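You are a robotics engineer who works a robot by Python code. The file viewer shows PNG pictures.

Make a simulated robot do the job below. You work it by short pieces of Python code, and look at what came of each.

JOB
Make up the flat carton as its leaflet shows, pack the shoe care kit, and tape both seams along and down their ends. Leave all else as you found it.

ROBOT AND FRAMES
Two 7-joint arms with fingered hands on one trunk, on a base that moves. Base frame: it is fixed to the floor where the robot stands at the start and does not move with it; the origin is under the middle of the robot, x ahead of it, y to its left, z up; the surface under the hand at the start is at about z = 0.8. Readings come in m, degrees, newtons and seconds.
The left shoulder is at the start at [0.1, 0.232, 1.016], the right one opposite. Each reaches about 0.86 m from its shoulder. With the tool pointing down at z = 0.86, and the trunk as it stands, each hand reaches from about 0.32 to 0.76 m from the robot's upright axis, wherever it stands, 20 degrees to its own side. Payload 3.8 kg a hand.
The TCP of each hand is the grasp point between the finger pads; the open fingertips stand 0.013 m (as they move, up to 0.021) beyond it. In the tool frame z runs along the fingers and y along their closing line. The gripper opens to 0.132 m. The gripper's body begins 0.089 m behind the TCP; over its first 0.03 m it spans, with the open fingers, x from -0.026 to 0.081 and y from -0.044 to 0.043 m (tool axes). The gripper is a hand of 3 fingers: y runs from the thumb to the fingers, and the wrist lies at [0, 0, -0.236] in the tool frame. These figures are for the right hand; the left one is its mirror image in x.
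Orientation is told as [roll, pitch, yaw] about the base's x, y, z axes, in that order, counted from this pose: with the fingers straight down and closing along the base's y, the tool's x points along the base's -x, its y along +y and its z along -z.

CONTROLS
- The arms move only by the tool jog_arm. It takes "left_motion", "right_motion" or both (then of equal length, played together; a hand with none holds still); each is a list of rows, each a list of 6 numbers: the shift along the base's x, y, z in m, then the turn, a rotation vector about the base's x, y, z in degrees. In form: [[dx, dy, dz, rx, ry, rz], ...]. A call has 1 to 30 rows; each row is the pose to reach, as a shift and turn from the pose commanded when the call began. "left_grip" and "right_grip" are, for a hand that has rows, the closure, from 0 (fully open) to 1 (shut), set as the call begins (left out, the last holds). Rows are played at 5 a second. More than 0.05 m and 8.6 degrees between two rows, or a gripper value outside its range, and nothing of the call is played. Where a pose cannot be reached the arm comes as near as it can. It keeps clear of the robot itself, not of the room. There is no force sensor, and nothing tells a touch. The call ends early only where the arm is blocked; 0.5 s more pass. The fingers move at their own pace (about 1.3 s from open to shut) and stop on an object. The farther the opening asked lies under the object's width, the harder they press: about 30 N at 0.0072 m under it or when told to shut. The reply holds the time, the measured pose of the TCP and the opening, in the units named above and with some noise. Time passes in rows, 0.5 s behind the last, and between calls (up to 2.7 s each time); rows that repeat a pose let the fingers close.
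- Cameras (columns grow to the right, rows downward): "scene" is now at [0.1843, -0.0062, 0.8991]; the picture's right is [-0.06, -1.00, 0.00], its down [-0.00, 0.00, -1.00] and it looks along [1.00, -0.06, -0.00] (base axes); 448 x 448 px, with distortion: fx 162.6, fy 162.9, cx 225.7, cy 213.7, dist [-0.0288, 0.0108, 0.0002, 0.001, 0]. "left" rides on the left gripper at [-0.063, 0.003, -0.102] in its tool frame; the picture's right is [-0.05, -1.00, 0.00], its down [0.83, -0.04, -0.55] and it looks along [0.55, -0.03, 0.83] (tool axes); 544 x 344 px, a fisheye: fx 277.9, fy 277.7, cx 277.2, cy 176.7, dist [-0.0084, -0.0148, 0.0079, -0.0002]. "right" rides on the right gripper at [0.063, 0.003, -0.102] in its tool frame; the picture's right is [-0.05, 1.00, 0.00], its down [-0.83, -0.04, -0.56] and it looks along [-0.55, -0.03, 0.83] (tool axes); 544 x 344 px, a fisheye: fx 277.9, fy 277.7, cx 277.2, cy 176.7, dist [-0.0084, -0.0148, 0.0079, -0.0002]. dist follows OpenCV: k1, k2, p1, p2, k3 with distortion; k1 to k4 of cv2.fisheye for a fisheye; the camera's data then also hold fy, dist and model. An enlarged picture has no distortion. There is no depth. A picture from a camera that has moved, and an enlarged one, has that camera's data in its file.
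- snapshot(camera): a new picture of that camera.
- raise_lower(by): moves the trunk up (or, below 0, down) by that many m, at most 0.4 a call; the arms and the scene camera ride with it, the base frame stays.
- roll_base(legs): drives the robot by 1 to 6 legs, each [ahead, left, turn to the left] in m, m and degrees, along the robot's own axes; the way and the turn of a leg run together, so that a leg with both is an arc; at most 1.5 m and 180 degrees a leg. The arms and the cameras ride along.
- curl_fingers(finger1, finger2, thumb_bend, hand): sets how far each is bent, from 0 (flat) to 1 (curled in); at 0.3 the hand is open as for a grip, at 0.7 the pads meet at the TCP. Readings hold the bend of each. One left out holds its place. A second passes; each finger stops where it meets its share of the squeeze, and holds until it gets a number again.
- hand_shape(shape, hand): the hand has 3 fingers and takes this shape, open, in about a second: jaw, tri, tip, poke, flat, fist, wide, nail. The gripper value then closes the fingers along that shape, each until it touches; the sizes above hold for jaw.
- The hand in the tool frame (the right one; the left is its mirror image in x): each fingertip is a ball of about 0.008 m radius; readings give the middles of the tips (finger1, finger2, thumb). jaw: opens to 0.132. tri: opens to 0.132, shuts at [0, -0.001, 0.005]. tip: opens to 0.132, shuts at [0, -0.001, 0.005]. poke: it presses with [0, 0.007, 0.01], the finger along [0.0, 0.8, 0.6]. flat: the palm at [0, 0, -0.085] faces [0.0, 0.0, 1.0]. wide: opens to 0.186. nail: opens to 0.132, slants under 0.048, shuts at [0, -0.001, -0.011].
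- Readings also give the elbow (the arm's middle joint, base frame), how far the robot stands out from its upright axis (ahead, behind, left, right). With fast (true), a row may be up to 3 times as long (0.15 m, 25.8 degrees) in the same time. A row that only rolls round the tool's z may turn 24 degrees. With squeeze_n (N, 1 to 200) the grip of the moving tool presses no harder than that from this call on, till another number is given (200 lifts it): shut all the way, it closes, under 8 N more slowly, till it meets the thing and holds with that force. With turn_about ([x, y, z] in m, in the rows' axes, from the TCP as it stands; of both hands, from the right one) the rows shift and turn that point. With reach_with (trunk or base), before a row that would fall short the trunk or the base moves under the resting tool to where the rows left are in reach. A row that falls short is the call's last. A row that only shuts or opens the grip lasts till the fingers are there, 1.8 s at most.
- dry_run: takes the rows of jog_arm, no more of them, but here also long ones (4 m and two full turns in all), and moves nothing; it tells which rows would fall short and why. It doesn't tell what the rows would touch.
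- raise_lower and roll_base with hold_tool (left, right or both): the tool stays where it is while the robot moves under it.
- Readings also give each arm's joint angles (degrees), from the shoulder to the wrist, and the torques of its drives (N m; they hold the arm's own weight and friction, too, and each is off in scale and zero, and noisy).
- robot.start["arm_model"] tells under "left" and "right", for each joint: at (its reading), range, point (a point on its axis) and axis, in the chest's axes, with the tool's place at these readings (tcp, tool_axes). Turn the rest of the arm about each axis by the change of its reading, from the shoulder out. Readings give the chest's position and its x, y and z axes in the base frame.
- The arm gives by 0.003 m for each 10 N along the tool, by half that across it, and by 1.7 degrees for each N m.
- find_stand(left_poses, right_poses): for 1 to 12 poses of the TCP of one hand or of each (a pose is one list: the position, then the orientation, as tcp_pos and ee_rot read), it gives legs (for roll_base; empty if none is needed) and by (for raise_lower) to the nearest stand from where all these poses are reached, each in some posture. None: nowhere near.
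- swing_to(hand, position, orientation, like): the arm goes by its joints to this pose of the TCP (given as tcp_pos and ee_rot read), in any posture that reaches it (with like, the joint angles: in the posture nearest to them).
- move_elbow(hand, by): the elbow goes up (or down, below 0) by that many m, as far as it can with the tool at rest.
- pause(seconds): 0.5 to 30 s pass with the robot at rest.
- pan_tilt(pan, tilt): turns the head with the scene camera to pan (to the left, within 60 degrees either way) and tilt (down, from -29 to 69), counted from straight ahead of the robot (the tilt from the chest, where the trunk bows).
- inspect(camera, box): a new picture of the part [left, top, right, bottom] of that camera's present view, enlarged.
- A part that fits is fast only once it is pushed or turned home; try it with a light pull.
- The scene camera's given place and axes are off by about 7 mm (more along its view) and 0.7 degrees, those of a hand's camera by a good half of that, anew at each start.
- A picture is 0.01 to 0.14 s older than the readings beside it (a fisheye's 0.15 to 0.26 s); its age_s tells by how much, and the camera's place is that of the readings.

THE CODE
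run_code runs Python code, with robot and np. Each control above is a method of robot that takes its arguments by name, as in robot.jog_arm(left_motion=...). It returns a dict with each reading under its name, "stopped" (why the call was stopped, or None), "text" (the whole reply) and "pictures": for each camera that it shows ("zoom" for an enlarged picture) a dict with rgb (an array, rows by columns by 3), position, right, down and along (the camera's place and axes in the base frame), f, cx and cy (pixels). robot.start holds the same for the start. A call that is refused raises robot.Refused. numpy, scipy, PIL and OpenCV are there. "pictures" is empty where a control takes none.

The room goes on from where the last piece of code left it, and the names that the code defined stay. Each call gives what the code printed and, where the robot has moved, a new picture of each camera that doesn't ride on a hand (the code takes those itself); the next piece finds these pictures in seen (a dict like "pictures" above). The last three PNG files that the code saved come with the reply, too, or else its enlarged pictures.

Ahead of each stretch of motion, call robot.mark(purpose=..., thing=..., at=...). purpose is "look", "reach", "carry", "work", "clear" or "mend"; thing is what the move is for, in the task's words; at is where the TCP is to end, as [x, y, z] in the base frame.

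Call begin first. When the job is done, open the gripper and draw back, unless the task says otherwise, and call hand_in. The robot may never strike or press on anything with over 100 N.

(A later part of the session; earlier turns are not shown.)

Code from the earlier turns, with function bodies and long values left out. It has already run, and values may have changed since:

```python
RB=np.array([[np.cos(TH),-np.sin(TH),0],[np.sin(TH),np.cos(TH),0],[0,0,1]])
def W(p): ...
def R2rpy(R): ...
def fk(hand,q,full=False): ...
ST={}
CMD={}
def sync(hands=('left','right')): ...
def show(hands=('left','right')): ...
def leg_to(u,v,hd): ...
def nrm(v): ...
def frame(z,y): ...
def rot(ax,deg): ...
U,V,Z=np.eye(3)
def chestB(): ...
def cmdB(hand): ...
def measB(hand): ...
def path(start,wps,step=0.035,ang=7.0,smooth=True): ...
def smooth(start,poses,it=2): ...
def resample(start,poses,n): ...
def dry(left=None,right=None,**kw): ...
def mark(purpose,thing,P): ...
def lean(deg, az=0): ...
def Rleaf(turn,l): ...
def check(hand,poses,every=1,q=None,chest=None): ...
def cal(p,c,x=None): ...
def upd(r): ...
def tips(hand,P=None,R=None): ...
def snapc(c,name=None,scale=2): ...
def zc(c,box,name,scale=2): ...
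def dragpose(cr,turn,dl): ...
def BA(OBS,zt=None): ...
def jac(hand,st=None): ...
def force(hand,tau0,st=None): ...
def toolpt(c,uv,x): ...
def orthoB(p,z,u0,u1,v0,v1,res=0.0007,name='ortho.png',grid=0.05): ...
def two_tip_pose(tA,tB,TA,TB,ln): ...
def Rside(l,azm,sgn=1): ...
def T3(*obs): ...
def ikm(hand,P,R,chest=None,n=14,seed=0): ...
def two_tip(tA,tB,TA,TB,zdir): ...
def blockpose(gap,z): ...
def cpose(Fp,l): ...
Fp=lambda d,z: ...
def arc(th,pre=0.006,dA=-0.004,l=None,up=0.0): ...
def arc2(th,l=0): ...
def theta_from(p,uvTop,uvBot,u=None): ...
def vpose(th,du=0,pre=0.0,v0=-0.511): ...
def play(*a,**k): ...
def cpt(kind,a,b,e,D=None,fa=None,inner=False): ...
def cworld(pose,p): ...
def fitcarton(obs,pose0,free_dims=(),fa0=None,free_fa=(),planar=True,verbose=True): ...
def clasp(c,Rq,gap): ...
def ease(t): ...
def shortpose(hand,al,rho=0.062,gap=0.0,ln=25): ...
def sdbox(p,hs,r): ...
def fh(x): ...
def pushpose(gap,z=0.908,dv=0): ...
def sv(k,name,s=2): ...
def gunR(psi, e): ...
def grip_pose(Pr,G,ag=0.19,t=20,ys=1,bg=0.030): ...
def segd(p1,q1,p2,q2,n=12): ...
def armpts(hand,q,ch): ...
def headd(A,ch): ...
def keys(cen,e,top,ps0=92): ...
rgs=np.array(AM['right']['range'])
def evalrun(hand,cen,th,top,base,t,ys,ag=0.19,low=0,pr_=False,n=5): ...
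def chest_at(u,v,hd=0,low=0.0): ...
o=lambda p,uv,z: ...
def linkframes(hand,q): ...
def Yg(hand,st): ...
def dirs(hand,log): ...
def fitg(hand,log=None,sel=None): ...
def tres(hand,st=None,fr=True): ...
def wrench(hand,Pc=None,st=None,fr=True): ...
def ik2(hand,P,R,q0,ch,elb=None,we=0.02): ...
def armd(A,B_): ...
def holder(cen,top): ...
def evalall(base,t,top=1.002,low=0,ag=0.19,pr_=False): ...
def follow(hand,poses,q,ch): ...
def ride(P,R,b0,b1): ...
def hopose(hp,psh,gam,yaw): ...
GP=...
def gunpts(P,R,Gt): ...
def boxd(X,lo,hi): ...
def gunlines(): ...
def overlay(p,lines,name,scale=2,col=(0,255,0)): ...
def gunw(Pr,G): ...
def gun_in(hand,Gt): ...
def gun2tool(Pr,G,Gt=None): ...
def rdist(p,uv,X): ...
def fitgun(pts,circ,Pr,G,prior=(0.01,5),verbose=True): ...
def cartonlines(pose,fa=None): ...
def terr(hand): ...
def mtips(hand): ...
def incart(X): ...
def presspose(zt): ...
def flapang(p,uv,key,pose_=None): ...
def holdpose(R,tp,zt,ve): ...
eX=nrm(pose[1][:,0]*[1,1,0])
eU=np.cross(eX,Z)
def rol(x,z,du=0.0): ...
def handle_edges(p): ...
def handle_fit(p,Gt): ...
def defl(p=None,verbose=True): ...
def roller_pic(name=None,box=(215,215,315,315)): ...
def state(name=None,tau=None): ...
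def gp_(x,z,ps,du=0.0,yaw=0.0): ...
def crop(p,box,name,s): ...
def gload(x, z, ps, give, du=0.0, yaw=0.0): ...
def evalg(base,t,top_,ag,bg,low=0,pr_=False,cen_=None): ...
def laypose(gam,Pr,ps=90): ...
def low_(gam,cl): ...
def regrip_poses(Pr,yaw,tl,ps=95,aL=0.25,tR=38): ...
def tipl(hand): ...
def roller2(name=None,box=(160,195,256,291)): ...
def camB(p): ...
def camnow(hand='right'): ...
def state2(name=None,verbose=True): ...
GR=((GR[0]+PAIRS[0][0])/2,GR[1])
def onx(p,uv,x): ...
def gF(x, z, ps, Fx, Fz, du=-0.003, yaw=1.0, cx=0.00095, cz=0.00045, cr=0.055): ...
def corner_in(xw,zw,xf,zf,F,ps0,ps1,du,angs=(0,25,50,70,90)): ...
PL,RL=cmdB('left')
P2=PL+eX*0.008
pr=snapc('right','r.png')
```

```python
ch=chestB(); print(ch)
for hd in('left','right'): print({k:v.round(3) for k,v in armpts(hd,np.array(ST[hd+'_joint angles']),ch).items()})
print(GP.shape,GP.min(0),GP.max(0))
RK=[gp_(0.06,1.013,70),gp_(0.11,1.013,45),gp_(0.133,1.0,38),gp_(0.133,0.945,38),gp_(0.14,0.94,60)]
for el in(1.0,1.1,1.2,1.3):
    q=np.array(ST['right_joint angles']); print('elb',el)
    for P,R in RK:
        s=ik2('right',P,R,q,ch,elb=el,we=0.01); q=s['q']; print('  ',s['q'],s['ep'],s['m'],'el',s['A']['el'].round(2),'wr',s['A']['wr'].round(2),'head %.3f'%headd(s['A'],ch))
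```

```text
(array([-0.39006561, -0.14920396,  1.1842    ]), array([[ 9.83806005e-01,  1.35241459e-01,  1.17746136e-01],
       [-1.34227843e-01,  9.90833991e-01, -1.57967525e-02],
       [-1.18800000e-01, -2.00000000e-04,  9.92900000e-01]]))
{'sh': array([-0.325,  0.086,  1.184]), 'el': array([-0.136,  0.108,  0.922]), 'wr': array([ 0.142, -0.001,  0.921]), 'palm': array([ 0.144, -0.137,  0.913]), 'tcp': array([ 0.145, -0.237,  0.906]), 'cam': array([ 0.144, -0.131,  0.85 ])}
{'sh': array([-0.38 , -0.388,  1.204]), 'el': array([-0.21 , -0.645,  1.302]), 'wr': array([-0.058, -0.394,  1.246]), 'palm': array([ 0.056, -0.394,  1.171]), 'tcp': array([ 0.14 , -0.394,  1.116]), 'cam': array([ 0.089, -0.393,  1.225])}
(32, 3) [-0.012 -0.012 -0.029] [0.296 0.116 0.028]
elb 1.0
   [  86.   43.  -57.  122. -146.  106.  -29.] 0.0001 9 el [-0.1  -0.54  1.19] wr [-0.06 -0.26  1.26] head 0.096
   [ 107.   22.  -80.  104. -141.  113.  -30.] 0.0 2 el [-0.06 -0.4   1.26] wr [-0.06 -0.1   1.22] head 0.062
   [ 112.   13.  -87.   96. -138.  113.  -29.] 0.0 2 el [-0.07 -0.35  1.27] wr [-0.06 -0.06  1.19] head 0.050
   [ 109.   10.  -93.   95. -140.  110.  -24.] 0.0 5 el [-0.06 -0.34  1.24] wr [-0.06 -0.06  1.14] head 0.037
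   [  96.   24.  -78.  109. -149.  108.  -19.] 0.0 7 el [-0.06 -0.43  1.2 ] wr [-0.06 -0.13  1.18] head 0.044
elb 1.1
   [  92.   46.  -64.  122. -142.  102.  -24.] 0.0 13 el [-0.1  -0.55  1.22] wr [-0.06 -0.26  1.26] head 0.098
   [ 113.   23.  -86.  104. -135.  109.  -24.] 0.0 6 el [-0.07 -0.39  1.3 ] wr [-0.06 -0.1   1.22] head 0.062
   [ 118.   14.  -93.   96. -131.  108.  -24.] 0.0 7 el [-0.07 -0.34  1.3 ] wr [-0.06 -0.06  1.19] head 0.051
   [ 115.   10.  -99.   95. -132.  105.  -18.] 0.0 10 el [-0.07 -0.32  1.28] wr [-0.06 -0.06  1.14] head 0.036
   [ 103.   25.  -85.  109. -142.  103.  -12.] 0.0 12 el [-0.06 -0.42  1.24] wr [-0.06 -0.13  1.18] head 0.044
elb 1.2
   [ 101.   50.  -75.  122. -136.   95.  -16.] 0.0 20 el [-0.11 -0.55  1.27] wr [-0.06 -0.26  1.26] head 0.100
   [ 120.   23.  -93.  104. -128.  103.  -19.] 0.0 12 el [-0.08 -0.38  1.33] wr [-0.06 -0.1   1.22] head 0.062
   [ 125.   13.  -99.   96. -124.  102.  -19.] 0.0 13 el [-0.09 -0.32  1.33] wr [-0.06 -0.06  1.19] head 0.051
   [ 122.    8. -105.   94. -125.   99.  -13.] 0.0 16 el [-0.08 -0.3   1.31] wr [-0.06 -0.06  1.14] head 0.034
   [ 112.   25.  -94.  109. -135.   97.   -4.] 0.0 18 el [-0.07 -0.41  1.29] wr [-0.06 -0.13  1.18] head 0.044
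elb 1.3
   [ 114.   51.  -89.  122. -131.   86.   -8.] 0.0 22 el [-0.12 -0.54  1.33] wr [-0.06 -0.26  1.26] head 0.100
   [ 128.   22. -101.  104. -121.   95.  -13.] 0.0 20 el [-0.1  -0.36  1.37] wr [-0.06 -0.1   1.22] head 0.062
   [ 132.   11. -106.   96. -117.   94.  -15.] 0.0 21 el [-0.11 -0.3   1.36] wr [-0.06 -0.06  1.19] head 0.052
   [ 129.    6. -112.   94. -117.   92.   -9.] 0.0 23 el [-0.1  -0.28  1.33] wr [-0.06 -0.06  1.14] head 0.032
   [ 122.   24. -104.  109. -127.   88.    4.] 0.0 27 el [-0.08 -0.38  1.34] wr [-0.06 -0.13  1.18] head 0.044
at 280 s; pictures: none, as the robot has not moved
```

```python
def densegun():
    L=[]
    for a_ in np.linspace(0.167,0.296,8):
        for b_ in(0.0245,0.0455):
            for c_ in(-0.0165,0.0165): L.append([a_,b_,c_])
    for t in np.linspace(0,2*np.pi,12,endpoint=False):
        for c_ in(-0.031,0.026): L.append([0.1055+0.054*np.cos(t),0.062+0.054*np.sin(t),c_])
        L.append([0.012*np.cos(t),0.012*np.sin(t),0.027]); L.append([0.012*np.cos(t),0.012*np.sin(t),-0.031])
    for a_ in(0.03,0.06): L+=[[a_,0.005,-0.031],[a_,0.04,-0.031]]
    for b_ in(-0.02,0.145): L+=[[0.105,b_*0.9,0.0],[0.13,b_,0.045],[0.105,b_,0.05]]   # the right fingers
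    return np.array(L)
GD=densegun()
def caps(A): return [(A['sh'],A['el'],.05),(A['el'],A['wr'],.045),(A['wr'],A['palm'],.042),(A['palm'],A['tcp'],.03),(A['palm'],A['cam'],.025)]
def ptsd(A,X):
    d=9
    for a_,b_,r_ in caps(A):
        t=np.clip((X-a_)@(b_-a_)/((b_-a_)@(b_-a_)),0,1); d=min(d,np.linalg.norm(X-(a_+t[:,None]*(b_-a_)),axis=1).min()-r_)
    return d
RS_=[]; q=np.array(ST['right_joint angles'])
for P,R in RK:
    s=ik2('right',P,R,q,ch,elb=1.2,we=0.01); q=s['q']; RS_.append((s['A'],P+R@GR[0]+GD@(R@GR[1]).T))
def evalL(P,R,q0,els,idx=(2,3,4)):
    best=None
    for el in els:
        s=ik2('left',P,R,q0,ch,elb=el,we=0.01)
        if s['ep']>0.002: continue
        da=min(armd(s['A'],RS_[i][0]) for i in idx); dg=min(ptsd(s['A'],RS_[i][1]) for i in idx); dh=headd(s['A'],ch)
        sc=min(da,dg,dh+0.01,s['m']*0.004)
        if best is None or sc>best[0]: best=(round(sc,3),round(da,3),round(dg,3),round(dh,3),s['m'],s['q'].tolist(),s['A']['el'].round(2).tolist(),s['A']['wr'].round(2).tolist())
    return best
out=[]
for l in(10,25,40):
  for az in(-150,-120,-90,-60):
    for x in(-0.08,-0.02):
        for ro in(0,90):
            z=lean(l,az); R=frame(z,rot(Z,-ro)@(-U)); P=rol(x,1.014)
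            b=evalL(P,R,[100,20,-60,70,-90,80,60],(1.3,1.5))
            if b: out.append((b,l,az,x,ro))
out.sort(key=lambda t:-t[0][0])
for t in out[:8]: print('top',t)
out=[]
for l in(75,85):
  for az in(-5,5,15):
    for ro in(0,90,180,270):
        z=lean(l,az); R=frame(z,rot(z,ro)@Z); P=rol(-0.146,0.92,-0.02)
        for q0 in([50,-10,-40,40,-80,80,0],[50,-10,-40,40,80,-80,0]):
            b=evalL(P,R,q0,(0.85,1.0))
            if b: out.append((b,l,az,ro))
out.sort(key=lambda t:-t[0][0])
for t in out[:6]: print('side',t)
out=[]
for l in(55,65,75):
  for az in(-60,-40,-20,0):
    for x in(-0.08,-0.02,0.04):
      for ro in(0,90,270):
        z=lean(l,az); R=frame(z,rot(z,ro)@Z); P=rol(x,1.014,-0.05)
        b=evalL(P,R,[50,-10,-40,60,-80,60,0],(0.85,))
        if b: out.append((b,l,az,x,ro))
out.sort(key=lambda t:-t[0][0])
for t in out[:8]: print('low',t)
```

```text
top ((np.float64(0.01), np.float64(0.014), np.float64(0.01), np.float64(0.109), 31, [125.0, 19.0, -116.0, 70.0, -49.0, 40.0, -25.0], [-0.04, -0.03, 1.34], [0.1, -0.27, 1.23]), 25, -60, -0.02, 90)
top ((np.float64(-0.003), np.float64(-0.003), np.float64(0.003), np.float64(0.108), 43, [113.0, 20.0, -100.0, 58.0, -48.0, 56.0, -33.0], [-0.01, -0.01, 1.28], [0.15, -0.26, 1.23]), 25, -90, -0.02, 90)
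top ((np.float64(-0.007), np.float64(0.004), np.float64(-0.007), np.float64(0.109), 31, [125.0, 19.0, -116.0, 70.0, -49.0, 40.0, 70.0], [-0.04, -0.03, 1.34], [0.1, -0.27, 1.23]), 25, -60, -0.02, 0)
top ((np.float64(-0.008), np.float64(-0.008), np.float64(0.022), np.float64(0.105), 30, [124.0, 16.0, -117.0, 74.0, -64.0, 21.0, -13.0], [-0.04, -0.04, 1.33], [0.07, -0.29, 1.2]), 40, -60, -0.08, 90)
top ((np.float64(-0.009), np.float64(-0.009), np.float64(0.022), np.float64(0.105), 29, [125.0, 16.0, -118.0, 74.0, -63.0, 20.0, 89.0], [-0.04, -0.04, 1.33], [0.07, -0.29, 1.2]), 40, -60, -0.08, 0)
top ((np.float64(-0.01), np.float64(-0.009), np.float64(-0.01), np.float64(0.108), 44, [109.0, 21.0, -92.0, 58.0, -57.0, 59.0, 60.0], [-0.01, -0.0, 1.26], [0.15, -0.26, 1.23]), 25, -90, -0.02, 0)
top ((np.float64(-0.017), np.float64(-0.011), np.float64(-0.017), np.float64(0.1), 33, [116.0, 15.0, -114.0, 55.0, -16.0, 38.0, 37.0], [-0.02, -0.04, 1.28], [0.15, -0.27, 1.2]), 40, -90, -0.08, 0)
top ((np.float64(-0.018), np.float64(-0.012), np.float64(-0.018), np.float64(0.1), 35, [115.0, 16.0, -112.0, 55.0, -18.0, 39.0, -52.0], [-0.02, -0.03, 1.28], [0.15, -0.27, 1.2]), 40, -90, -0.08, 90)
low ((np.float64(0.012), np.float64(0.018), np.float64(0.077), np.float64(0.002), 16, [49.0, -7.0, -41.0, 98.0, -6.0, -72.0, 31.0], [-0.13, -0.04, 0.95], [-0.07, -0.28, 1.11]), 65, -40, -0.08, 0)
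low ((np.float64(0.008), np.float64(0.051), np.float64(0.085), np.float64(-0.002), 17, [43.0, -6.0, -44.0, 99.0, -15.0, -60.0, 35.0], [-0.15, -0.02, 0.93], [-0.08, -0.27, 1.08]), 75, -40, -0.08, 0)
low ((np.float64(0.005), np.float64(0.017), np.float64(0.058), np.float64(-0.005), 21, [35.0, -2.0, -40.0, 111.0, -11.0, -61.0, 26.0], [-0.17, 0.02, 0.91], [-0.08, -0.21, 1.08]), 75, -40, -0.02, 0)
low ((np.float64(0.002), np.float64(0.013), np.float64(0.102), np.float64(-0.008), 9, [62.0, -14.0, -43.0, 86.0, -11.0, -93.0, 51.0], [-0.11, -0.09, 1.01], [-0.09, -0.35, 1.15]), 55, -20, -0.08, 0)
low ((np.float64(0.001), np.float64(0.048), np.float64(0.108), np.float64(-0.009), 10, [56.0, -13.0, -48.0, 89.0, -22.0, -86.0, 53.0], [-0.13, -0.08, 0.98], [-0.1, -0.34, 1.11]), 65, -20, -0.08, 0)
low ((np.float64(-0.001), np.float64(0.076), np.float64(0.116), np.float64(-0.011), 11, [52.0, -12.0, -53.0, 89.0, -33.0, -79.0, -32.0], [-0.14, -0.06, 0.96], [-0.12, -0.34, 1.08]), 75, -20, -0.08, 90)
low ((np.float64(-0.003), np.float64(0.08), np.float64(0.116), np.float64(-0.013), 11, [51.0, -12.0, -52.0, 89.0, -34.0, -78.0, 57.0], [-0.15, -0.07, 0.96], [-0.12, -0.34, 1.08]), 75, -20, -0.08, 0)
low ((np.float64(-0.005), np.float64(-0.005), np.float64(0.046), np.float64(0.001), 20, [41.0, -3.0, -37.0, 110.0, -4.0, -75.0, 24.0], [-0.15, -0.0, 0.93], [-0.07, -0.22, 1.11]), 65, -40, -0.02, 0)
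at 280 s; pictures: none, as the robot has not moved
```

```python
import itertools,time
t0=time.time()
def rightset(ch,el=1.25):
    out=[]; q=np.array(ST['right_joint angles']); mm=99
    for P,R in RK:
        s=ik2('right',P,R,q,ch,elb=el,we=0.01); q=s['q']; out.append((s['A'],P+R@GR[0]+GD@(R@GR[1]).T)); mm=min(mm,s['m'] if s['ep']<0.002 else -1)
    return out,mm,min(headd(a[0],ch) for a in out)
def hookpose(x,du,l,az,up=1,yo=0.074,zt=1.009):
    z=lean(l,az); R=frame(z,up*Z); return rol(x,zt,du)-R@np.array([0,up*yo,0.005]),R
res=[]
for db in[(0,0),(-0.06,0),(-0.10,-0.04)]:
    ch=chestB(); ch=(ch[0]+np.array([db[0],db[1],0]),ch[1]); RS_,mm,hd_=rightset(ch); print(db,'right margin',mm,'head',round(hd_,3))
    out=[]
    for l,az,x,up in itertools.product((65,75),(-45,-25,-5),(-0.04,0.02,0.08),(1,-1)):
        P,R=hookpose(x,-0.06,l,az,up)
        for q0 in([40,0,-40,100,-10,-60,0],[40,0,-20,90,-90,60,0]):
            b=evalL(P,R,q0,(0.85,))
            if b: out.append((tuple(float(v) for v in b[:5])+b[5:],l,az,x,up))
    out.sort(key=lambda t:-t[0][0])
    for t in out[:6]: print('  ',t)
ch=chestB(); print(time.time()-t0)
```

```text
(0, 0) right margin 16 head 0.033
   ((0.037, 0.06, 0.056, 0.027, 35.0, [49.0, 19.0, -65.0, 109.0, -16.0, -56.0, -116.0], [-0.09, 0.1, 0.96], [-0.09, -0.2, 1.0]), 75, -45, -0.04, -1)
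   ((0.033, 0.033, 0.057, 0.025, 31.0, [50.0, 17.0, -60.0, 113.0, -1.0, -66.0, -127.0], [-0.09, 0.09, 0.96], [-0.09, -0.2, 1.04]), 65, -45, -0.04, -1)
   ((0.029, 0.055, 0.05, 0.019, 26.0, [36.0, 24.0, -56.0, 118.0, -12.0, -51.0, -130.0], [-0.14, 0.15, 0.93], [-0.09, -0.14, 1.0]), 75, -45, 0.02, -1)
   ((0.025, 0.041, 0.025, 0.022, 20.0, [13.0, 11.0, -32.0, 124.0, 7.0, -47.0, 7.0], [-0.27, 0.12, 0.87], [-0.09, -0.08, 1.0]), 75, -45, 0.08, 1)
   ((0.025, 0.041, 0.025, 0.024, 20.0, [15.0, 15.0, -34.0, 124.0, 5.0, -47.0, 12.0], [-0.25, 0.14, 0.87], [-0.09, -0.08, 1.0]), 75, -45, 0.08, 1)
   ((0.025, 0.041, 0.025, 0.025, 19.0, [41.0, 39.0, -63.0, 125.0, -14.0, -51.0, -115.0], [-0.11, 0.22, 0.98], [-0.09, -0.08, 1.0]), 75, -45, 0.08, -1)
(-0.06, 0) right margin 21 head 0.079
   ((0.056, 0.075, 0.056, 0.059, 38.0, [46.0, 15.0, -54.0, 99.0, -9.0, -45.0, -130.0], [-0.17, 0.08, 0.95], [-0.09, -0.2, 1.0]), 75, -45, -0.04, -1)
   ((0.055, 0.055, 0.064, 0.045, 29.0, [26.0, 6.0, -32.0, 107.0, 6.0, -44.0, 10.0], [-0.27, 0.08, 0.88], [-0.09, -0.14, 1.0]), 75, -45, 0.02, 1)
   ((0.055, 0.055, 0.064, 0.047, 30.0, [27.0, 7.0, -33.0, 108.0, 5.0, -44.0, 13.0], [-0.26, 0.08, 0.89], [-0.09, -0.14, 1.0]), 75, -45, 0.02, 1)
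   ((0.05, 0.055, 0.05, 0.072, 36.0, [44.0, 27.0, -55.0, 108.0, -7.0, -44.0, -126.0], [-0.16, 0.15, 0.96], [-0.09, -0.14, 1.0]), 75, -45, 0.02, -1)
   ((0.046, 0.075, 0.098, 0.036, 25.0, [32.0, 2.0, -37.0, 99.0, -3.0, -43.0, 20.0], [-0.24, 0.04, 0.9], [-0.09, -0.2, 1.0]), 75, -45, -0.04, 1)
   ((0.046, 0.075, 0.098, 0.036, 25.0, [32.0, 2.0, -37.0, 99.0, -3.0, -43.0, 20.0], [-0.24, 0.04, 0.9], [-0.09, -0.2, 1.0]), 75, -45, -0.04, 1)
(-0.1, -0.04) right margin 20 head 0.051
   ((0.074, 0.075, 0.098, 0.064, 28.0, [33.0, 5.0, -31.0, 98.0, 8.0, -40.0, 11.0], [-0.27, 0.02, 0.9], [-0.09, -0.2, 1.0]), 75, -45, -0.04, 1)
   ((0.074, 0.084, 0.076, 0.064, 38.0, [50.0, 25.0, -62.0, 106.0, -19.0, -66.0, -106.0], [-0.18, 0.08, 0.98], [-0.14, -0.21, 1.0]), 75, -25, 0.02, -1)
   ((0.072, 0.075, 0.098, 0.062, 27.0, [32.0, 4.0, -30.0, 97.0, 8.0, -41.0, 9.0], [-0.28, 0.01, 0.9], [-0.09, -0.2, 1.0]), 75, -45, -0.04, 1)
   ((0.066, 0.101, 0.103, 0.056, 36.0, [52.0, 13.0, -60.0, 96.0, -22.0, -65.0, -110.0], [-0.19, 0.02, 0.96], [-0.14, -0.27, 1.0]), 75, -25, -0.04, -1)
   ((0.064, 0.064, 0.078, 0.059, 34.0, [48.0, 21.0, -52.0, 110.0, -7.0, -73.0, -122.0], [-0.19, 0.07, 0.96], [-0.14, -0.21, 1.04]), 65, -25, 0.02, -1)
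   ((0.063, 0.084, 0.106, 0.053, 34.0, [52.0, 11.0, -54.0, 99.0, -9.0, -73.0, -121.0], [-0.19, 0.01, 0.97], [-0.14, -0.27, 1.04]), 65, -25, -0.04, -1)
36.21724581718445
at 280 s; pictures: none, as the robot has not moved
```

```python
ch0=chestB(); ch=(ch0[0]+np.array([-0.08,0,0]),ch0[1]); RS_,mm,hd_=rightset(ch); print(mm,hd_)
out=[]
for l,az,x in itertools.product((64,68,72),(-55,-45,-35,-25),(-0.03,0.0,0.03)):
    P,R=hookpose(x,-0.066,l,az,1,0.07)
    th=incart(P+R@np.array([0,-0.071,0.004]))[0]
    for q0 in([30,5,-30,100,5,-45,10],[30,5,-30,100,-150,50,-150]):
        b=evalL(P,R,q0,(0.85,0.95))
        if b and th[0]<-0.101: out.append((tuple(float(v) for v in b[:5])+b[5:],l,az,x,round(th[0],3)))
out.sort(key=lambda t:-t[0][0])
for t in out[:8]: print('  ',t)
print([t for t in out if t[0][5][5]>0][:3])
```

```text
24 0.07755258184835115
   ((0.058, 0.068, 0.067, 0.048, 35.0, [39.0, 17.0, -48.0, 109.0, -11.0, -57.0, 47.0], [-0.21, 0.11, 0.93], [-0.13, -0.16, 1.02]), 72, -35, 0.03, np.float64(-0.102))
   ((0.057, 0.057, 0.067, 0.047, 34.0, [40.0, 16.0, -46.0, 110.0, -6.0, -62.0, 43.0], [-0.21, 0.1, 0.93], [-0.13, -0.16, 1.03]), 68, -35, 0.03, np.float64(-0.11))
   ((0.054, 0.064, 0.091, 0.044, 36.0, [43.0, 13.0, -48.0, 106.0, -7.0, -63.0, 45.0], [-0.2, 0.08, 0.94], [-0.13, -0.19, 1.03]), 68, -35, 0.0, np.float64(-0.11))
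   ((0.054, 0.078, 0.091, 0.044, 36.0, [42.0, 13.0, -50.0, 104.0, -13.0, -58.0, 49.0], [-0.2, 0.08, 0.93], [-0.13, -0.19, 1.02]), 72, -35, 0.0, np.float64(-0.102))
   ((0.051, 0.089, 0.116, 0.041, 32.0, [44.0, 9.0, -51.0, 99.0, -14.0, -58.0, 50.0], [-0.2, 0.05, 0.94], [-0.13, -0.22, 1.02]), 72, -35, -0.03, np.float64(-0.102))
   ((0.05, 0.05, 0.091, 0.044, 35.0, [44.0, 12.0, -46.0, 107.0, -3.0, -68.0, 42.0], [-0.19, 0.07, 0.94], [-0.12, -0.2, 1.05]), 64, -35, 0.0, np.float64(-0.117))
   ((0.05, 0.076, 0.116, 0.04, 31.0, [45.0, 8.0, -49.0, 100.0, -9.0, -62.0, 46.0], [-0.2, 0.05, 0.94], [-0.12, -0.22, 1.03]), 68, -35, -0.03, np.float64(-0.11))
   ((0.049, 0.063, 0.114, 0.039, 30.0, [46.0, 7.0, -47.0, 101.0, -5.0, -67.0, 43.0], [-0.19, 0.04, 0.94], [-0.12, -0.23, 1.05]), 64, -35, -0.03, np.float64(-0.117))
[((0.009, 0.009, 0.078, 0.101, 8.0, [51.0, 21.0, -47.0, 101.0, -156.0, 49.0, -154.0], [-0.16, 0.11, 0.98], [-0.06, -0.17, 1.05]), 64, -55, -0.03, np.float64(-0.101)), ((-0.001, -0.001, 0.069, 0.112, 10.0, [52.0, 29.0, -51.0, 105.0, -154.0, 46.0, -148.0], [-0.15, 0.15, 1.0], [-0.06, -0.14, 1.05]), 64, -55, 0.0, np.float64(-0.101)), ((-0.014, -0.014, 0.054, 0.116, 12.0, [50.0, 34.0, -50.0, 108.0, -152.0, 45.0, -149.0], [-0.15, 0.17, 1.0], [-0.06, -0.11, 1.05]), 64, -55, 0.03, np.float64(-0.101))]
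at 280 s; pictures: none, as the robot has not moved
```

```python
def handpts(hand,P,R,w=0.085):
    sx=1 if hand=='right' else -1
    L=[[x,y,z] for x in(-0.02,0.02) for y,z in((w,0.01),(-w,0.01),(w,-0.04),(-w,-0.04),(0.045,-0.09),(-0.045,-0.09))]+[[sx*0.081,0,-0.09],[sx*0.081,0,-0.125],[-sx*0.045,0,-0.11],[0,0,0.013]]
    return P+np.array(L)@R.T
def cartd(X,zt=1.001):
    Y=incart(X); lo=np.array([-0.088,-0.127,0.8]); hi=np.array([0.088,0.123,zt]); return np.linalg.norm(np.maximum(0,np.maximum(lo-Y,Y-hi)),axis=1).min()
def fkB(hand,q,ch):
    p,T,pts,_=fk(hand,q,True); return ch[1]@p+ch[0],ch[1]@T
Hk=hookpose(0.015,-0.064,70,-35,1,0.07)
pre=(Hk[0]-Hk[1][:,2]*0.06+Z*0.0+np.array([-0.02,0.02,0]),Hk[1])
PL,RL=cmdB('left'); wd=(PL+eX*0.045+np.array([-0.08,0,0.012]),RL)
s0=ik2('left',*wd,ST['left_joint angles'],ch,elb=0.93,we=0.01); s1=ik2('left',*pre,[40,15,-48,108,-10,-60,45],ch,elb=0.92,we=0.01)
print(s0['q'],s1['q'],s1['ep'],pre[0])
AR=ik2('right',*measB('right'),ST['right_joint angles'],ch,elb=1.3,we=0.01)['A']
for t in np.linspace(0,1,11):
    q=s0['q']*(1-t)+s1['q']*t; P,R=fkB('left',q,ch); A=armpts('left',q,ch); X=handpts('left',P,R)
    print(round(t,1),P.round(3),R[:,2].round(2),'carton %.3f'%cartd(X),'minz %.3f'%X[:,2].min(),'head %.3f'%headd(A,ch),'arm %.3f'%armd(A,AR))
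ch=ch0
```

```text
[ 35.  21. -13.  72. -69.  66.   6.] [ 34.  21. -50. 126. -10. -70.  45.] 0.0 [-0.00830195 -0.25422277  0.96545283]
0.0 [ 0.069 -0.193  0.916] [ 0.02 -1.   -0.05] carton 0.009 minz 0.840 head 0.117 arm 0.211
0.1 [ 0.086 -0.218  0.96 ] [ 0.15 -0.99  0.07] carton 0.000 minz 0.870 head 0.117 arm 0.161
0.2 [ 0.098 -0.235  1.001] [ 0.27 -0.95  0.18] carton 0.000 minz 0.899 head 0.117 arm 0.120
0.3 [ 0.105 -0.245  1.034] [ 0.38 -0.88  0.27] carton 0.000 minz 0.927 head 0.117 arm 0.093
0.4 [ 0.108 -0.251  1.057] [ 0.49 -0.81  0.31] carton 0.002 minz 0.951 head 0.117 arm 0.077
0.5 [ 0.106 -0.254  1.068] [ 0.6  -0.74  0.31] carton 0.001 minz 0.972 head 0.117 arm 0.071
0.6 [ 0.1   -0.257  1.065] [ 0.69 -0.68  0.25] carton 0.000 minz 0.976 head 0.106 arm 0.071
0.7 [ 0.086 -0.259  1.051] [ 0.76 -0.63  0.15] carton 0.000 minz 0.960 head 0.081 arm 0.078
0.8 [ 0.064 -0.261  1.026] [ 0.8  -0.59  0.  ] carton 0.000 minz 0.939 head 0.054 arm 0.096
0.9 [ 0.032 -0.261  0.994] [ 0.8  -0.57 -0.17] carton 0.011 minz 0.907 head 0.026 arm 0.127
1.0 [-0.011 -0.256  0.96 ] [ 0.76 -0.54 -0.36] carton 0.042 minz 0.877 head -0.002 arm 0.169
at 280 s; pictures: none, as the robot has not moved
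```

```python
def fingpts(hand,P,R,yf,yt):
    # points with radii on the fingers, palm, wrist and camera
    sx=1 if hand=='right' else -1; L=[]
    def chain(y):
        if y>0.09: return np.array([[0.028,-0.09],[0.072,-0.058],[0.091,-0.035],[0.102,-0.013]])
        return np.array([[0.028,-0.09],[0.035+0.45*y,-0.048],[0.02+0.77*y,-0.02],[y,0.005]])
    for x,sg,y in((0.012,1,yf),(-0.012,1,yf),(0,-1,yt)):
        C=chain(y)
        for i in range(3):
            for t in(0,0.5): q=C[i]*(1-t)+C[i+1]*t; L.append([x,sg*q[0],q[1],0.011])
        L.append([x,sg*C[3][0],C[3][1],0.008])
    for z in(-0.105,-0.125):
        for y in(-0.018,0.018): L.append([0,y,z,0.028])
    L+=[[0,0,-0.16,0.036],[0,0,-0.2,0.04],[0,0,-0.236,0.046],[sx*0.065,0,-0.11,0.02],[sx*0.055,0,-0.135,0.015],[-sx*0.036,0,-0.11,0.014]]
    L=np.array(L); return np.c_[P+L[:,:3]@R.T,L[:,3]]
def sd(A,B_): return (np.linalg.norm(A[:,None,:3]-B_[None,:,:3],axis=2)-A[:,None,3]-B_[None,:,3]).min()
GDn=GD[:-6]
RKall=[gp_(0.004,1.011,90),gp_(0.05,1.011,72),gp_(0.09,1.011,54),gp_(0.115,1.011,42),gp_(0.133,1.0,38),gp_(0.133,0.97,38),gp_(0.133,0.943,38),gp_(0.14,0.94,60)]
RSP=[np.r_[fingpts('right',P,R,0.058,0.058),np.c_[P+R@GR[0]+GDn@(R@GR[1]).T,np.full(len(GDn),0.002)]] for P,R in RKall]
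ch=chestB(); RS_,mm,hd_=rightset(ch)
out=[]
for l,az,x,du in itertools.product((72,78,84),(-75,-65,-55),(0.09,0.1),(-0.056,-0.064)):
    P,R=hookpose(x,du,l,az,1,0.07); F=fingpts('left',P,R,0.07,0.102)
    dc=min(cartd(f[None,:3],1.0)-f[3] for f in F[14:]); df=min(cartd(f[None,:3],1.0)-f[3] for f in np.r_[F[0:5],F[7:12]])
    dr=[sd(F,S) for S in RSP]
    b=evalL(P,R,[40,25,-30,110,-130,50,-20],(0.9,1.0,1.1))
    if b: out.append((round(min(min(dr),dc*2,b[0]+0.01),3),'dr',np.round(dr,3).tolist(),'thumb %.3f fing %.3f'%(dc,df),tuple(float(v) for v in b[:5])+b[5:],l,az,x,du))
out.sort(key=lambda t:-t[0])
for t in out[:10]: print(t)
```

```text
(np.float64(0.018), 'dr', [0.072, 0.035, 0.018, 0.018, 0.025, 0.039, 0.028, 0.022], 'thumb 0.022 fing 0.009', (0.012, 0.017, 0.023, 0.067, 3.0, [28.0, 35.0, -41.0, 125.0, -161.0, 42.0, -156.0], [-0.17, 0.22, 0.93], [-0.06, -0.04, 1.02]), 72, -55, 0.09, -0.064)
(np.float64(0.017), 'dr', [0.073, 0.032, 0.017, 0.017, 0.023, 0.038, 0.029, 0.019], 'thumb 0.023 fing 0.009', (0.012, 0.012, 0.018, 0.11, 10.0, [42.0, 50.0, -55.0, 121.0, -154.0, 24.0, -147.0], [-0.11, 0.27, 1.02], [-0.03, -0.02, 1.02]), 72, -65, 0.09, -0.064)
(np.float64(0.017), 'dr', [0.08, 0.043, 0.018, 0.017, 0.021, 0.034, 0.027, 0.019], 'thumb 0.030 fing 0.009', (0.016, 0.019, 0.022, 0.072, 4.0, [27.0, 37.0, -41.0, 126.0, -160.0, 41.0, -156.0], [-0.18, 0.23, 0.94], [-0.06, -0.03, 1.02]), 72, -55, 0.1, -0.064)
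(np.float64(0.017), 'dr', [0.08, 0.043, 0.018, 0.017, 0.021, 0.034, 0.028, 0.019], 'thumb 0.014 fing 0.007', (0.008, 0.036, 0.018, 0.075, 2.0, [23.0, 34.0, -39.0, 123.0, -162.0, 32.0, -160.0], [-0.2, 0.22, 0.92], [-0.06, -0.03, 0.99]), 78, -55, 0.1, -0.064)
(np.float64(0.016), 'dr', [0.082, 0.041, 0.016, 0.016, 0.02, 0.034, 0.025, 0.019], 'thumb 0.033 fing 0.009', (0.014, 0.014, 0.018, 0.114, 11.0, [42.0, 52.0, -55.0, 121.0, -153.0, 23.0, -147.0], [-0.12, 0.27, 1.02], [-0.03, -0.01, 1.02]), 72, -65, 0.1, -0.064)
(np.float64(0.016), 'dr', [0.082, 0.041, 0.016, 0.016, 0.02, 0.034, 0.025, 0.019], 'thumb 0.018 fing 0.007', (0.015, 0.029, 0.015, 0.117, 9.0, [36.0, 48.0, -51.0, 118.0, -155.0, 17.0, -152.0], [-0.14, 0.27, 0.99], [-0.03, -0.01, 0.99]), 78, -65, 0.1, -0.064)
(np.float64(0.015), 'dr', [0.071, 0.031, 0.015, 0.015, 0.022, 0.03, 0.019, 0.017], 'thumb 0.027 fing 0.009', (0.008, 0.008, 0.008, 0.115, 22.0, [59.0, 58.0, -73.0, 114.0, -142.0, 6.0, -150.0], [-0.07, 0.27, 1.1], [0.02, -0.01, 1.02]), 72, -75, 0.09, -0.064)
(np.float64(0.015), 'dr', [0.081, 0.039, 0.015, 0.015, 0.018, 0.028, 0.018, 0.016], 'thumb 0.037 fing 0.009', (0.007, 0.011, 0.007, 0.115, 21.0, [59.0, 60.0, -74.0, 115.0, -143.0, 4.0, -149.0], [-0.07, 0.28, 1.1], [0.02, 0.0, 1.02]), 72, -75, 0.1, -0.064)
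(np.float64(0.015), 'dr', [0.071, 0.031, 0.016, 0.015, 0.021, 0.032, 0.024, 0.017], 'thumb 0.011 fing 0.006', (0.014, 0.024, 0.014, 0.116, 17.0, [53.0, 55.0, -69.0, 111.0, -147.0, 0.0, -151.0], [-0.08, 0.27, 1.06], [0.02, -0.01, 0.99]), 78, -75, 0.09, -0.064)
(np.float64(0.015), 'dr', [0.081, 0.039, 0.015, 0.015, 0.018, 0.03, 0.021, 0.016], 'thumb 0.021 fing 0.007', (0.012, 0.026, 0.012, 0.116, 17.0, [53.0, 56.0, -70.0, 112.0, -147.0, -1.0, -150.0], [-0.09, 0.27, 1.07], [0.02, 0.0, 0.99]), 78, -75, 0.1, -0.064)
at 280 s; pictures: none, as the robot has not moved
```

```python
t0=time.time()
for db in[(0,0),(-0.08,0),(-0.08,0.08)]:
    ch=(ch0[0]+np.array([db[0],db[1],0]),ch0[1]); RS_,mm,hd_=rightset(ch); print(db,'right margin',mm,'head',round(hd_,3))
    out=[]
    for l,az,x in itertools.product((70,75),(-62,-55,-48),(-0.03,0.0,0.03,0.06)):
        du=-0.066
        P,R=hookpose(x,du,l,az,1,0.07); F=fingpts('left',P,R,0.07,0.102)
        dc=min(cartd(f[None,:3],1.0)-f[3] for f in F[14:]); dr=min(sd(F,S) for S in RSP)
        if dc<0.006: continue
        b=evalL(P,R,[40,35,-45,110,-150,40,-150],(0.95,1.02,1.1))
        if b: out.append((round(min(dr,b[0]+0.01),3),'dr %.3f thumb %.3f'%(dr,dc),tuple(float(v) for v in b[:5])+b[5:],l,az,x))
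    out.sort(key=lambda t:-t[0])
    for t in out[:5]: print('  ',t)
ch=ch0; print(time.time()-t0)
```

```text
(0, 0) right margin 16 head 0.033
   (0.01, 'dr 0.019 thumb 0.013', (0.0, 0.008, 0.054, 0.043, 0.0, [29.0, 21.0, -41.0, 120.0, -164.0, 50.0, -162.0], [-0.17, 0.15, 0.91], [-0.06, -0.1, 1.03]), 70, -55, 0.03)
   (0.01, 'dr 0.018 thumb 0.013', (0.0, 0.006, 0.037, 0.052, 0.0, [32.0, 32.0, -44.0, 124.0, -164.0, 47.0, -153.0], [-0.15, 0.2, 0.93], [-0.06, -0.07, 1.03]), 70, -55, 0.06)
(-0.08, 0) right margin 24 head 0.078
   (np.float64(0.02), 'dr 0.020 thumb 0.010', (0.016, 0.018, 0.069, 0.108, 4.0, [47.0, 26.0, -49.0, 103.0, -160.0, 39.0, -151.0], [-0.17, 0.14, 0.97], [-0.06, -0.13, 1.03]), 70, -55, 0.0)
   (np.float64(0.019), 'dr 0.019 thumb 0.013', (0.009, 0.009, 0.054, 0.116, 7.0, [45.0, 31.0, -48.0, 107.0, -157.0, 38.0, -151.0], [-0.17, 0.17, 0.97], [-0.06, -0.1, 1.03]), 70, -55, 0.03)
   (0.018, 'dr 0.023 thumb 0.009', (0.008, 0.032, 0.079, 0.1, 2.0, [49.0, 22.0, -49.0, 99.0, -162.0, 40.0, -150.0], [-0.16, 0.11, 0.97], [-0.06, -0.16, 1.03]), 70, -55, -0.03)
   (np.float64(0.016), 'dr 0.018 thumb 0.013', (0.006, 0.006, 0.037, 0.116, 9.0, [43.0, 36.0, -47.0, 110.0, -155.0, 36.0, -152.0], [-0.18, 0.2, 0.98], [-0.06, -0.07, 1.03]), 70, -55, 0.06)
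   (0.01, 'dr 0.020 thumb 0.020', (0.0, 0.025, 0.059, 0.068, 0.0, [31.0, 11.0, -30.0, 108.0, -164.0, 51.0, -172.0], [-0.25, 0.1, 0.9], [-0.09, -0.12, 1.03]), 70, -48, 0.03)
(-0.08, 0.08) right margin 23 head 0.105
   (np.float64(0.016), 'dr 0.018 thumb 0.013', (0.006, 0.006, 0.037, 0.102, 3.0, [48.0, 23.0, -49.0, 100.0, -161.0, 40.0, -150.0], [-0.17, 0.2, 0.97], [-0.06, -0.07, 1.03]), 70, -55, 0.06)
   (0.014, 'dr 0.019 thumb 0.013', (0.004, 0.009, 0.054, 0.094, 1.0, [50.0, 19.0, -50.0, 96.0, -163.0, 40.0, -149.0], [-0.16, 0.17, 0.97], [-0.06, -0.1, 1.03]), 70, -55, 0.03)
   (0.01, 'dr 0.023 thumb 0.009', (0.0, 0.03, 0.077, 0.05, 0.0, [46.0, 0.0, -37.0, 85.0, -164.0, 42.0, -169.0], [-0.2, 0.09, 0.94], [-0.06, -0.16, 1.03]), 70, -55, -0.03)
   (0.01, 'dr 0.020 thumb 0.010', (0.0, 0.017, 0.069, 0.077, 0.0, [49.0, 11.0, -46.0, 91.0, -164.0, 41.0, -156.0], [-0.18, 0.14, 0.96], [-0.06, -0.13, 1.03]), 70, -55, 0.0)
12.293060302734375
at 280 s; pictures: none, as the robot has not moved
```

```python
print(rgs.tolist())
for uv in[(741,628),(231,277),(300,436),(370,437),(735,477),(500,489)]: print(uv,incart(o(pr,uv,0.999)).round(4))
ch=(ch0[0]+np.array([-0.08,0,0]),ch0[1])
Hk=hookpose(0.015,-0.064,70,-35,1,0.07)
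pre=(Hk[0]+eX*0.17+np.array([-0.0,0,0.014]),Hk[1])
PL,RL=cmdB('left'); wd=(PL+eX*0.10+np.array([-0.08,0,0.02]),RL)
s0=ik2('left',*wd,ST['left_joint angles'],ch,elb=0.93,we=0.01); s1=ik2('left',*pre,[40,15,-48,108,-10,-60,45],ch,elb=0.92,we=0.01)
print(s0['q'],s1['q'],s1['ep'],pre[0])
for t in np.linspace(0,1,11):
    q=s0['q']*(1-t)+s1['q']*t; P,R=fkB('left',q,ch); A=armpts('left',q,ch); X=handpts('left',P,R)
    print(round(t,1),P.round(3),R[:,2].round(2),'carton %.3f'%cartd(X),'minz %.3f'%X[:,2].min(),'head %.3f'%headd(A,ch),'arm %.3f'%armd(A,AR))
ch=ch0
```

```text
[[-66.0, 170.0], [-23.0, 147.0], [-147.0, 147.0], [2.0, 144.0], [-164.0, 164.0], [-115.0, 115.0], [-172.0, 172.0]]
(741, 628) [[-0.0853 -0.1269  0.999 ]]
(231, 277) [[0.0877 0.1191 0.999 ]]
(300, 436) [[-2.00e-04  5.90e-02  9.99e-01]]
(370, 437) [[-4.00e-04  2.43e-02  9.99e-01]]
(735, 477) [[-0.0225 -0.129   0.999 ]]
(500, 489) [[-0.0228 -0.0326  0.999 ]]
[ 32.  26. -10.  74. -66.  71.   6.] [ 23.  34. -29. 127.  10. -54.  31.] 0.0 [ 0.05605467 -0.13657174  0.95893162]
0.0 [ 0.063 -0.138  0.917] [ 0.01 -1.   -0.06] carton 0.064 minz 0.842 head 0.117 arm 0.252
0.1 [ 0.085 -0.148  0.964] [ 0.15 -0.99  0.08] carton 0.054 minz 0.873 head 0.117 arm 0.213
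0.2 [ 0.103 -0.15   1.008] [ 0.28 -0.94  0.21] carton 0.045 minz 0.903 head 0.117 arm 0.189
0.3 [ 0.118 -0.145  1.042] [ 0.4  -0.86  0.31] carton 0.059 minz 0.930 head 0.117 arm 0.180
0.4 [ 0.129 -0.137  1.066] [ 0.52 -0.77  0.36] carton 0.089 minz 0.955 head 0.117 arm 0.182
0.5 [ 0.137 -0.129  1.076] [ 0.63 -0.69  0.35] carton 0.095 minz 0.975 head 0.117 arm 0.188
0.6 [ 0.14  -0.123  1.072] [ 0.73 -0.62  0.3 ] carton 0.090 minz 0.983 head 0.117 arm 0.195
0.7 [ 0.135 -0.12   1.056] [ 0.8  -0.57  0.18] carton 0.088 minz 0.964 head 0.117 arm 0.200
0.8 [ 0.121 -0.122  1.029] [ 0.84 -0.54  0.03] carton 0.088 minz 0.940 head 0.117 arm 0.205
0.9 [ 0.095 -0.127  0.995] [ 0.83 -0.53 -0.15] carton 0.080 minz 0.908 head 0.117 arm 0.216
1.0 [ 0.056 -0.133  0.958] [ 0.77 -0.53 -0.34] carton 0.055 minz 0.875 head 0.099 arm 0.236
at 280 s; pictures: none, as the robot has not moved
```

```python
PL,RL=cmdB('left'); P1=PL+eX*0.10+Z*0.02
mark('mend','carton',pre[0])
r=play(left=path((PL,RL),[(PL+eX*0.02,RL,0.02),(P1,RL,0.04)]),lg=0.0,squeeze_n=200)
RC=cmdB('right'); RM=measB('right')
leg=leg_to(-0.454,-0.152,-7.8); print(leg)
r=upd(robot.roll_base(legs=[leg] if np.ndim(leg)==1 else leg,hold_tool='right')); sync(['left']); show(); print(r['stopped'],RC[0],RM[0])
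state2('rz.png')
```

```text
t 281.6 stopped: None | base uv [-0.374 -0.152] hd -7.8 chest [-0.39  -0.149  1.184]
  left P [ 0.1413 -0.1363  0.9281] z [ 0.02 -1.   -0.06] y [-1.   -0.02 -0.  ] w 0.1861 bend [0.04, 0.04, 0.0] q [31.5, 22.6, -4.2, 76.1, -72.1, 74.4, 9.9] elb [-0.15  0.17  0.92] ('err', array([-0.003 ,  0.001 ,  0.0081]))
[-0.07926858429651028, -0.010760874383786177, 5.551115123125783e-16]
t 284.0 stopped: None | base uv [-0.453 -0.15 ] hd -7.7 chest [-0.471 -0.148  1.183]
  left P [ 0.0627 -0.1359  0.9279] z [ 0.02 -1.   -0.06] y [-1.   -0.02 -0.  ] w 0.1861 bend [0.04, 0.04, 0.0] q [31.6, 22.6, -4.1, 76.0, -72.0, 74.4, 9.9] elb [-0.23  0.17  0.92] ('err', array([0., 0., 0.]))
  right P [ 0.1386 -0.394   1.1154] z [ 0.84 -0.   -0.55] y [ 0.01 -1.    0.02] w 0.0962 bend [0.4, 0.4, 0.42] q [103.6, 66.5, -88.9, 110.2, -132.8, 55.1, -12.1] elb [-0.25 -0.62  1.29] ('err', array([ 0.0017, -0.0015,  0.0025]))
None [ 0.13688002 -0.39251173  1.11289759] [ 0.13812168 -0.39386994  1.1154    ]
t 284.0 free roller [-1.0000e-03  3.3000e-03  1.0077e+00] give b,c mm [-2.5  0.2] -> roller [-0.0012  0.0058  1.0091] psi 89.2 c [-1.    -0.002 -0.007] F [ 1.3 -0.   6.8] | L [ 0.7  1.  -0.8] tips y [ 0.0565  0.057  -0.0591]
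at 284 s; pictures: scene, rz.png
```

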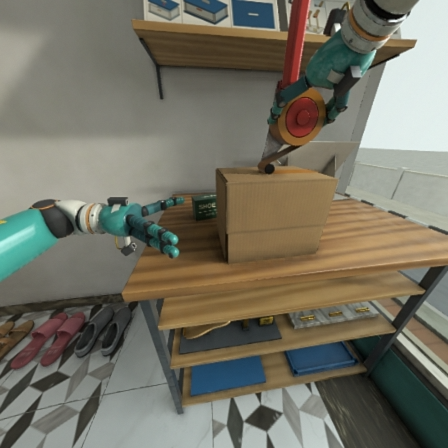

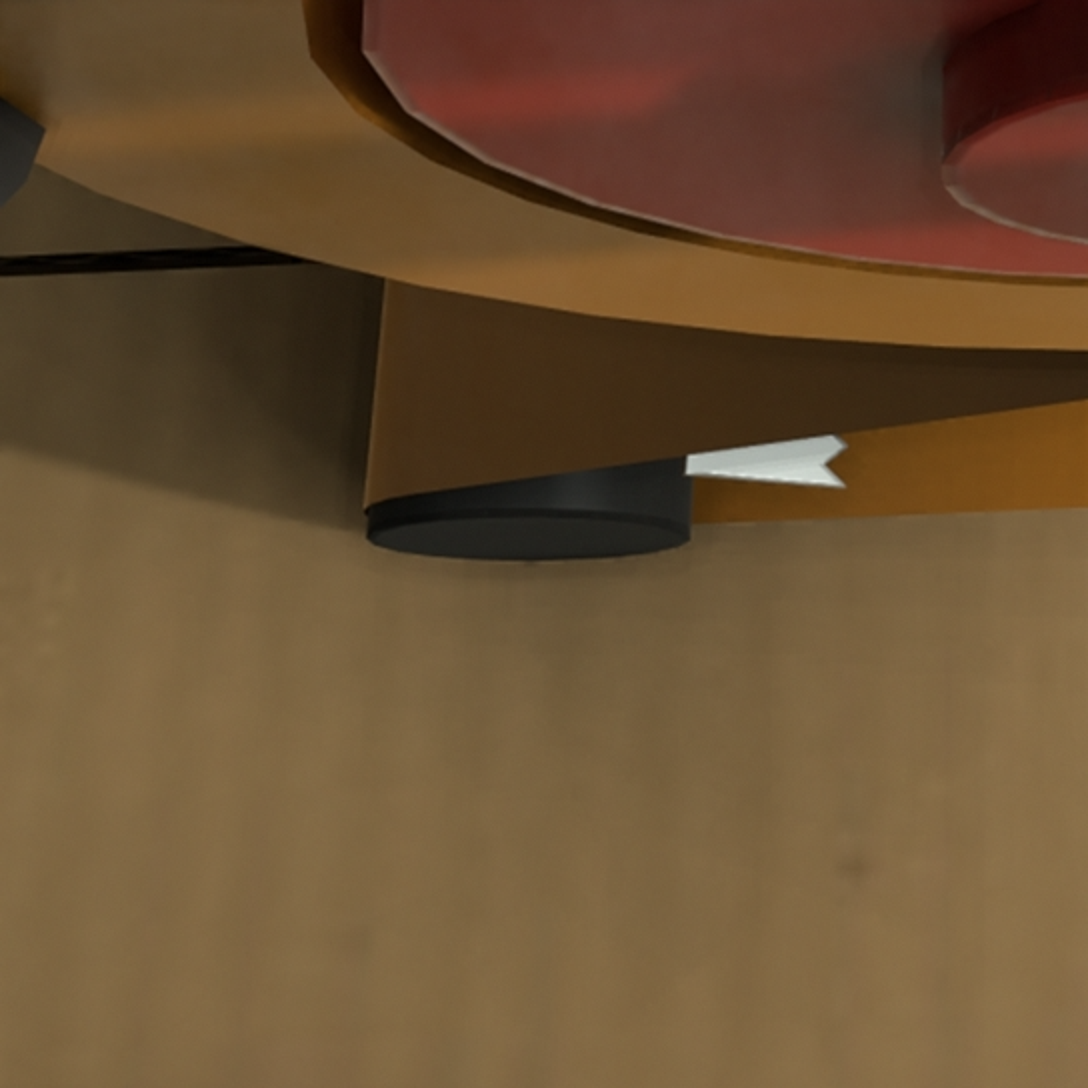

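```python
mark('mend','carton',pre[0])
r=upd(robot.swing_to(hand='left',position=W(pre[0]).tolist(),orientation=list(map(float,R2rpy(RB@pre[1]))),like=[26,34,-33,126,5,-54,34]))
CMD['left']=(W(pre[0]),RB@pre[1]); show(['left']); print(r['stopped'])
pl=snapc('left','l.png')
```

```text
t 287.4 stopped: None | base uv [-0.454 -0.15 ] hd -7.7 chest [-0.471 -0.148  1.183]
  left P [ 0.0575 -0.137   0.9589] z [ 0.77 -0.54 -0.34] y [ 0.28 -0.19  0.94] w 0.1861 bend [0.04, 0.04, 0.0] q [30.7, 43.9, -39.3, 126.7, 5.5, -51.7, 47.3] elb [-0.24  0.26  0.97] ('err', array([ 0.0015, -0.0004, -0.    ]))
None
at 287 s; pictures: scene, l.png
```

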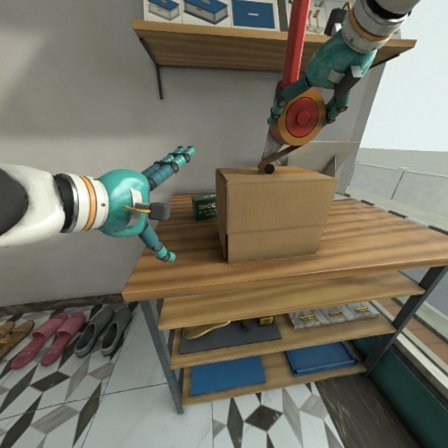

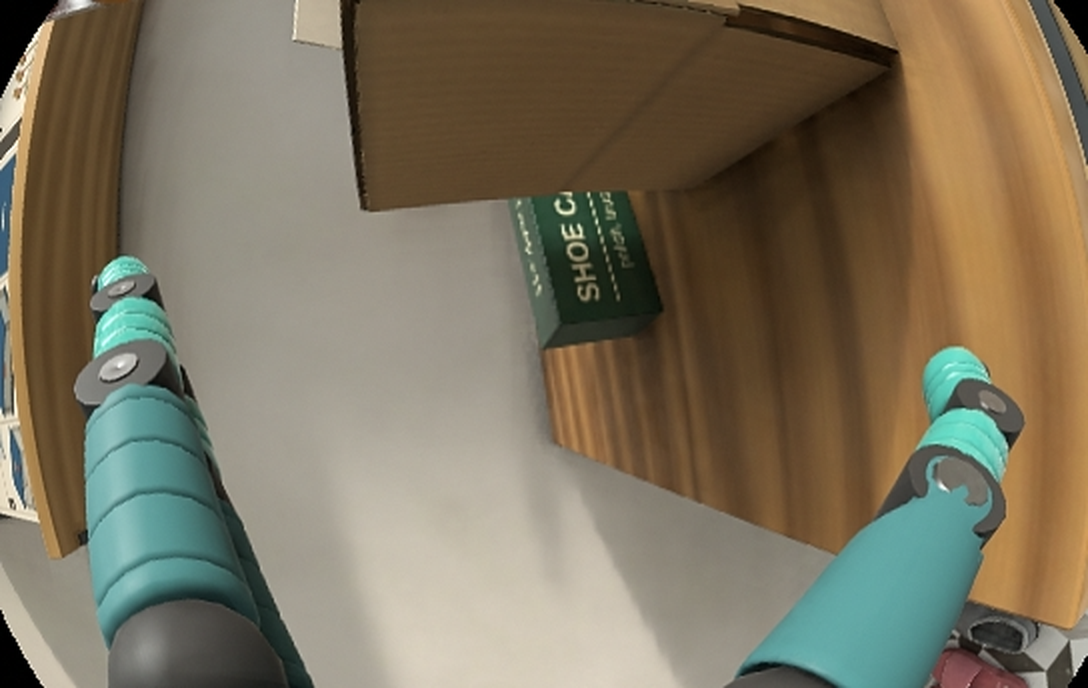

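```python
ch=chestB()
Hk=hookpose(0.010,-0.063,70,-35,1,0.07); hov=(Hk[0]+Z*0.012-eU*0.004,Hk[1])
Lp=path(cmdB('left'),[(hov[0]+eX*0.10-eU*0.014+Z*0.004,Hk[1],0.035),(hov[0],Hk[1],0.03)]); Lp=smooth(cmdB('left'),Lp,1)
XW=0.119
Rr=[gF(x,1.0095,ps,0,10,du=0,yaw=0) for x,ps in((0.04,76),(0.075,60),(0.10,48),(0.113,42))]+[gF(XW+0.012,z,38,8,0,du=0,yaw=1.5) for z in(0.995,0.97,0.943)]+[gp_(XW+0.02,0.94,50),gp_(XW+0.03,0.94,65)]
dry(left=Lp+[Hk]*len(Rr),right=[cmdB('right')]*len(Lp)+Rr)
F=fingpts('left',*Hk,0.07,0.07)
print([round(sd(F,np.r_[fingpts('right',P,R,0.058,0.058),np.c_[P+R@GR[0]+GDn@(R@GR[1]).T,np.full(len(GDn),0.002)]]),3) for P,R in [cmdB('right')]+Rr])
print([round(min(cartd(f[None,:3],1.0)-f[3] for f in fingpts('left',P,R,0.07,0.07)),3) for P,R in Lp])
```

```text
every row is in reach
left fingertips at the last pose, as now bent (base frame): [[0.444, -0.137, 1.041], [0.455, -0.116, 1.041], [0.382, -0.091, 0.855]]
right fingertips at the last pose, as now bent (base frame): [[0.508, -0.04, 1.096], [0.496, -0.05, 1.078], [0.487, 0.06, 1.039]]
[np.float64(0.017), np.float64(0.02), np.float64(0.041), np.float64(0.062), np.float64(0.073), np.float64(0.076), np.float64(0.083), np.float64(0.075), np.float64(0.079), np.float64(0.065)]
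[np.float64(0.028), np.float64(0.016), np.float64(0.017), np.float64(0.016), np.float64(0.015), np.float64(0.013), np.float64(0.01)]
at 287 s; pictures: scene
```

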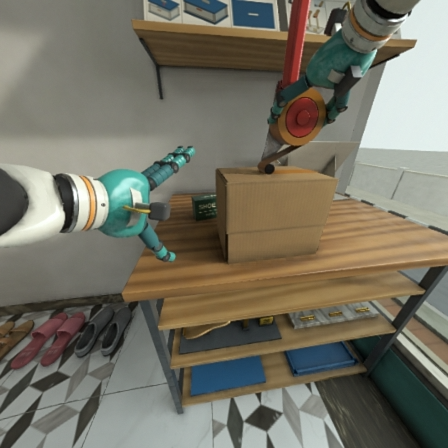

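```python
mark('reach','carton',hov[0])
r=play(left=Lp,lg=0.333)
print(ST['left_fingertips'],incart(mtips('left')).round(4),wrench('left')[0])
pl=snapc('left','l.png'); pr=snapc('right','r.png')
```

```text
t 289.4 stopped: None | base uv [-0.454 -0.15 ] hd -7.7 chest [-0.47  -0.149  1.184]
  left P [ 0.0542 -0.3127  0.9566] z [ 0.77 -0.54 -0.34] y [ 0.28 -0.19  0.94] w 0.1217 bend [0.33, 0.33, 0.34] q [44.2, 15.5, -49.5, 107.5, -8.1, -61.7, 48.4] elb [-0.19  0.09  0.94] ('err', array([-0.0008, -0.0011, -0.0003]))
[[-0.0114, 0.068, 0.0061], [0.0113, 0.0678, 0.0057], [0.0004, -0.0701, 0.005]] [[-7.4300e-02 -4.0000e-04  1.0185e+00]
 [-6.1400e-02  1.8300e-02  1.0184e+00]
 [-1.0630e-01  3.7000e-02  8.8890e-01]] [ 2.2  0.4 -1. ]
at 289 s; pictures: scene, l.png, r.png
```

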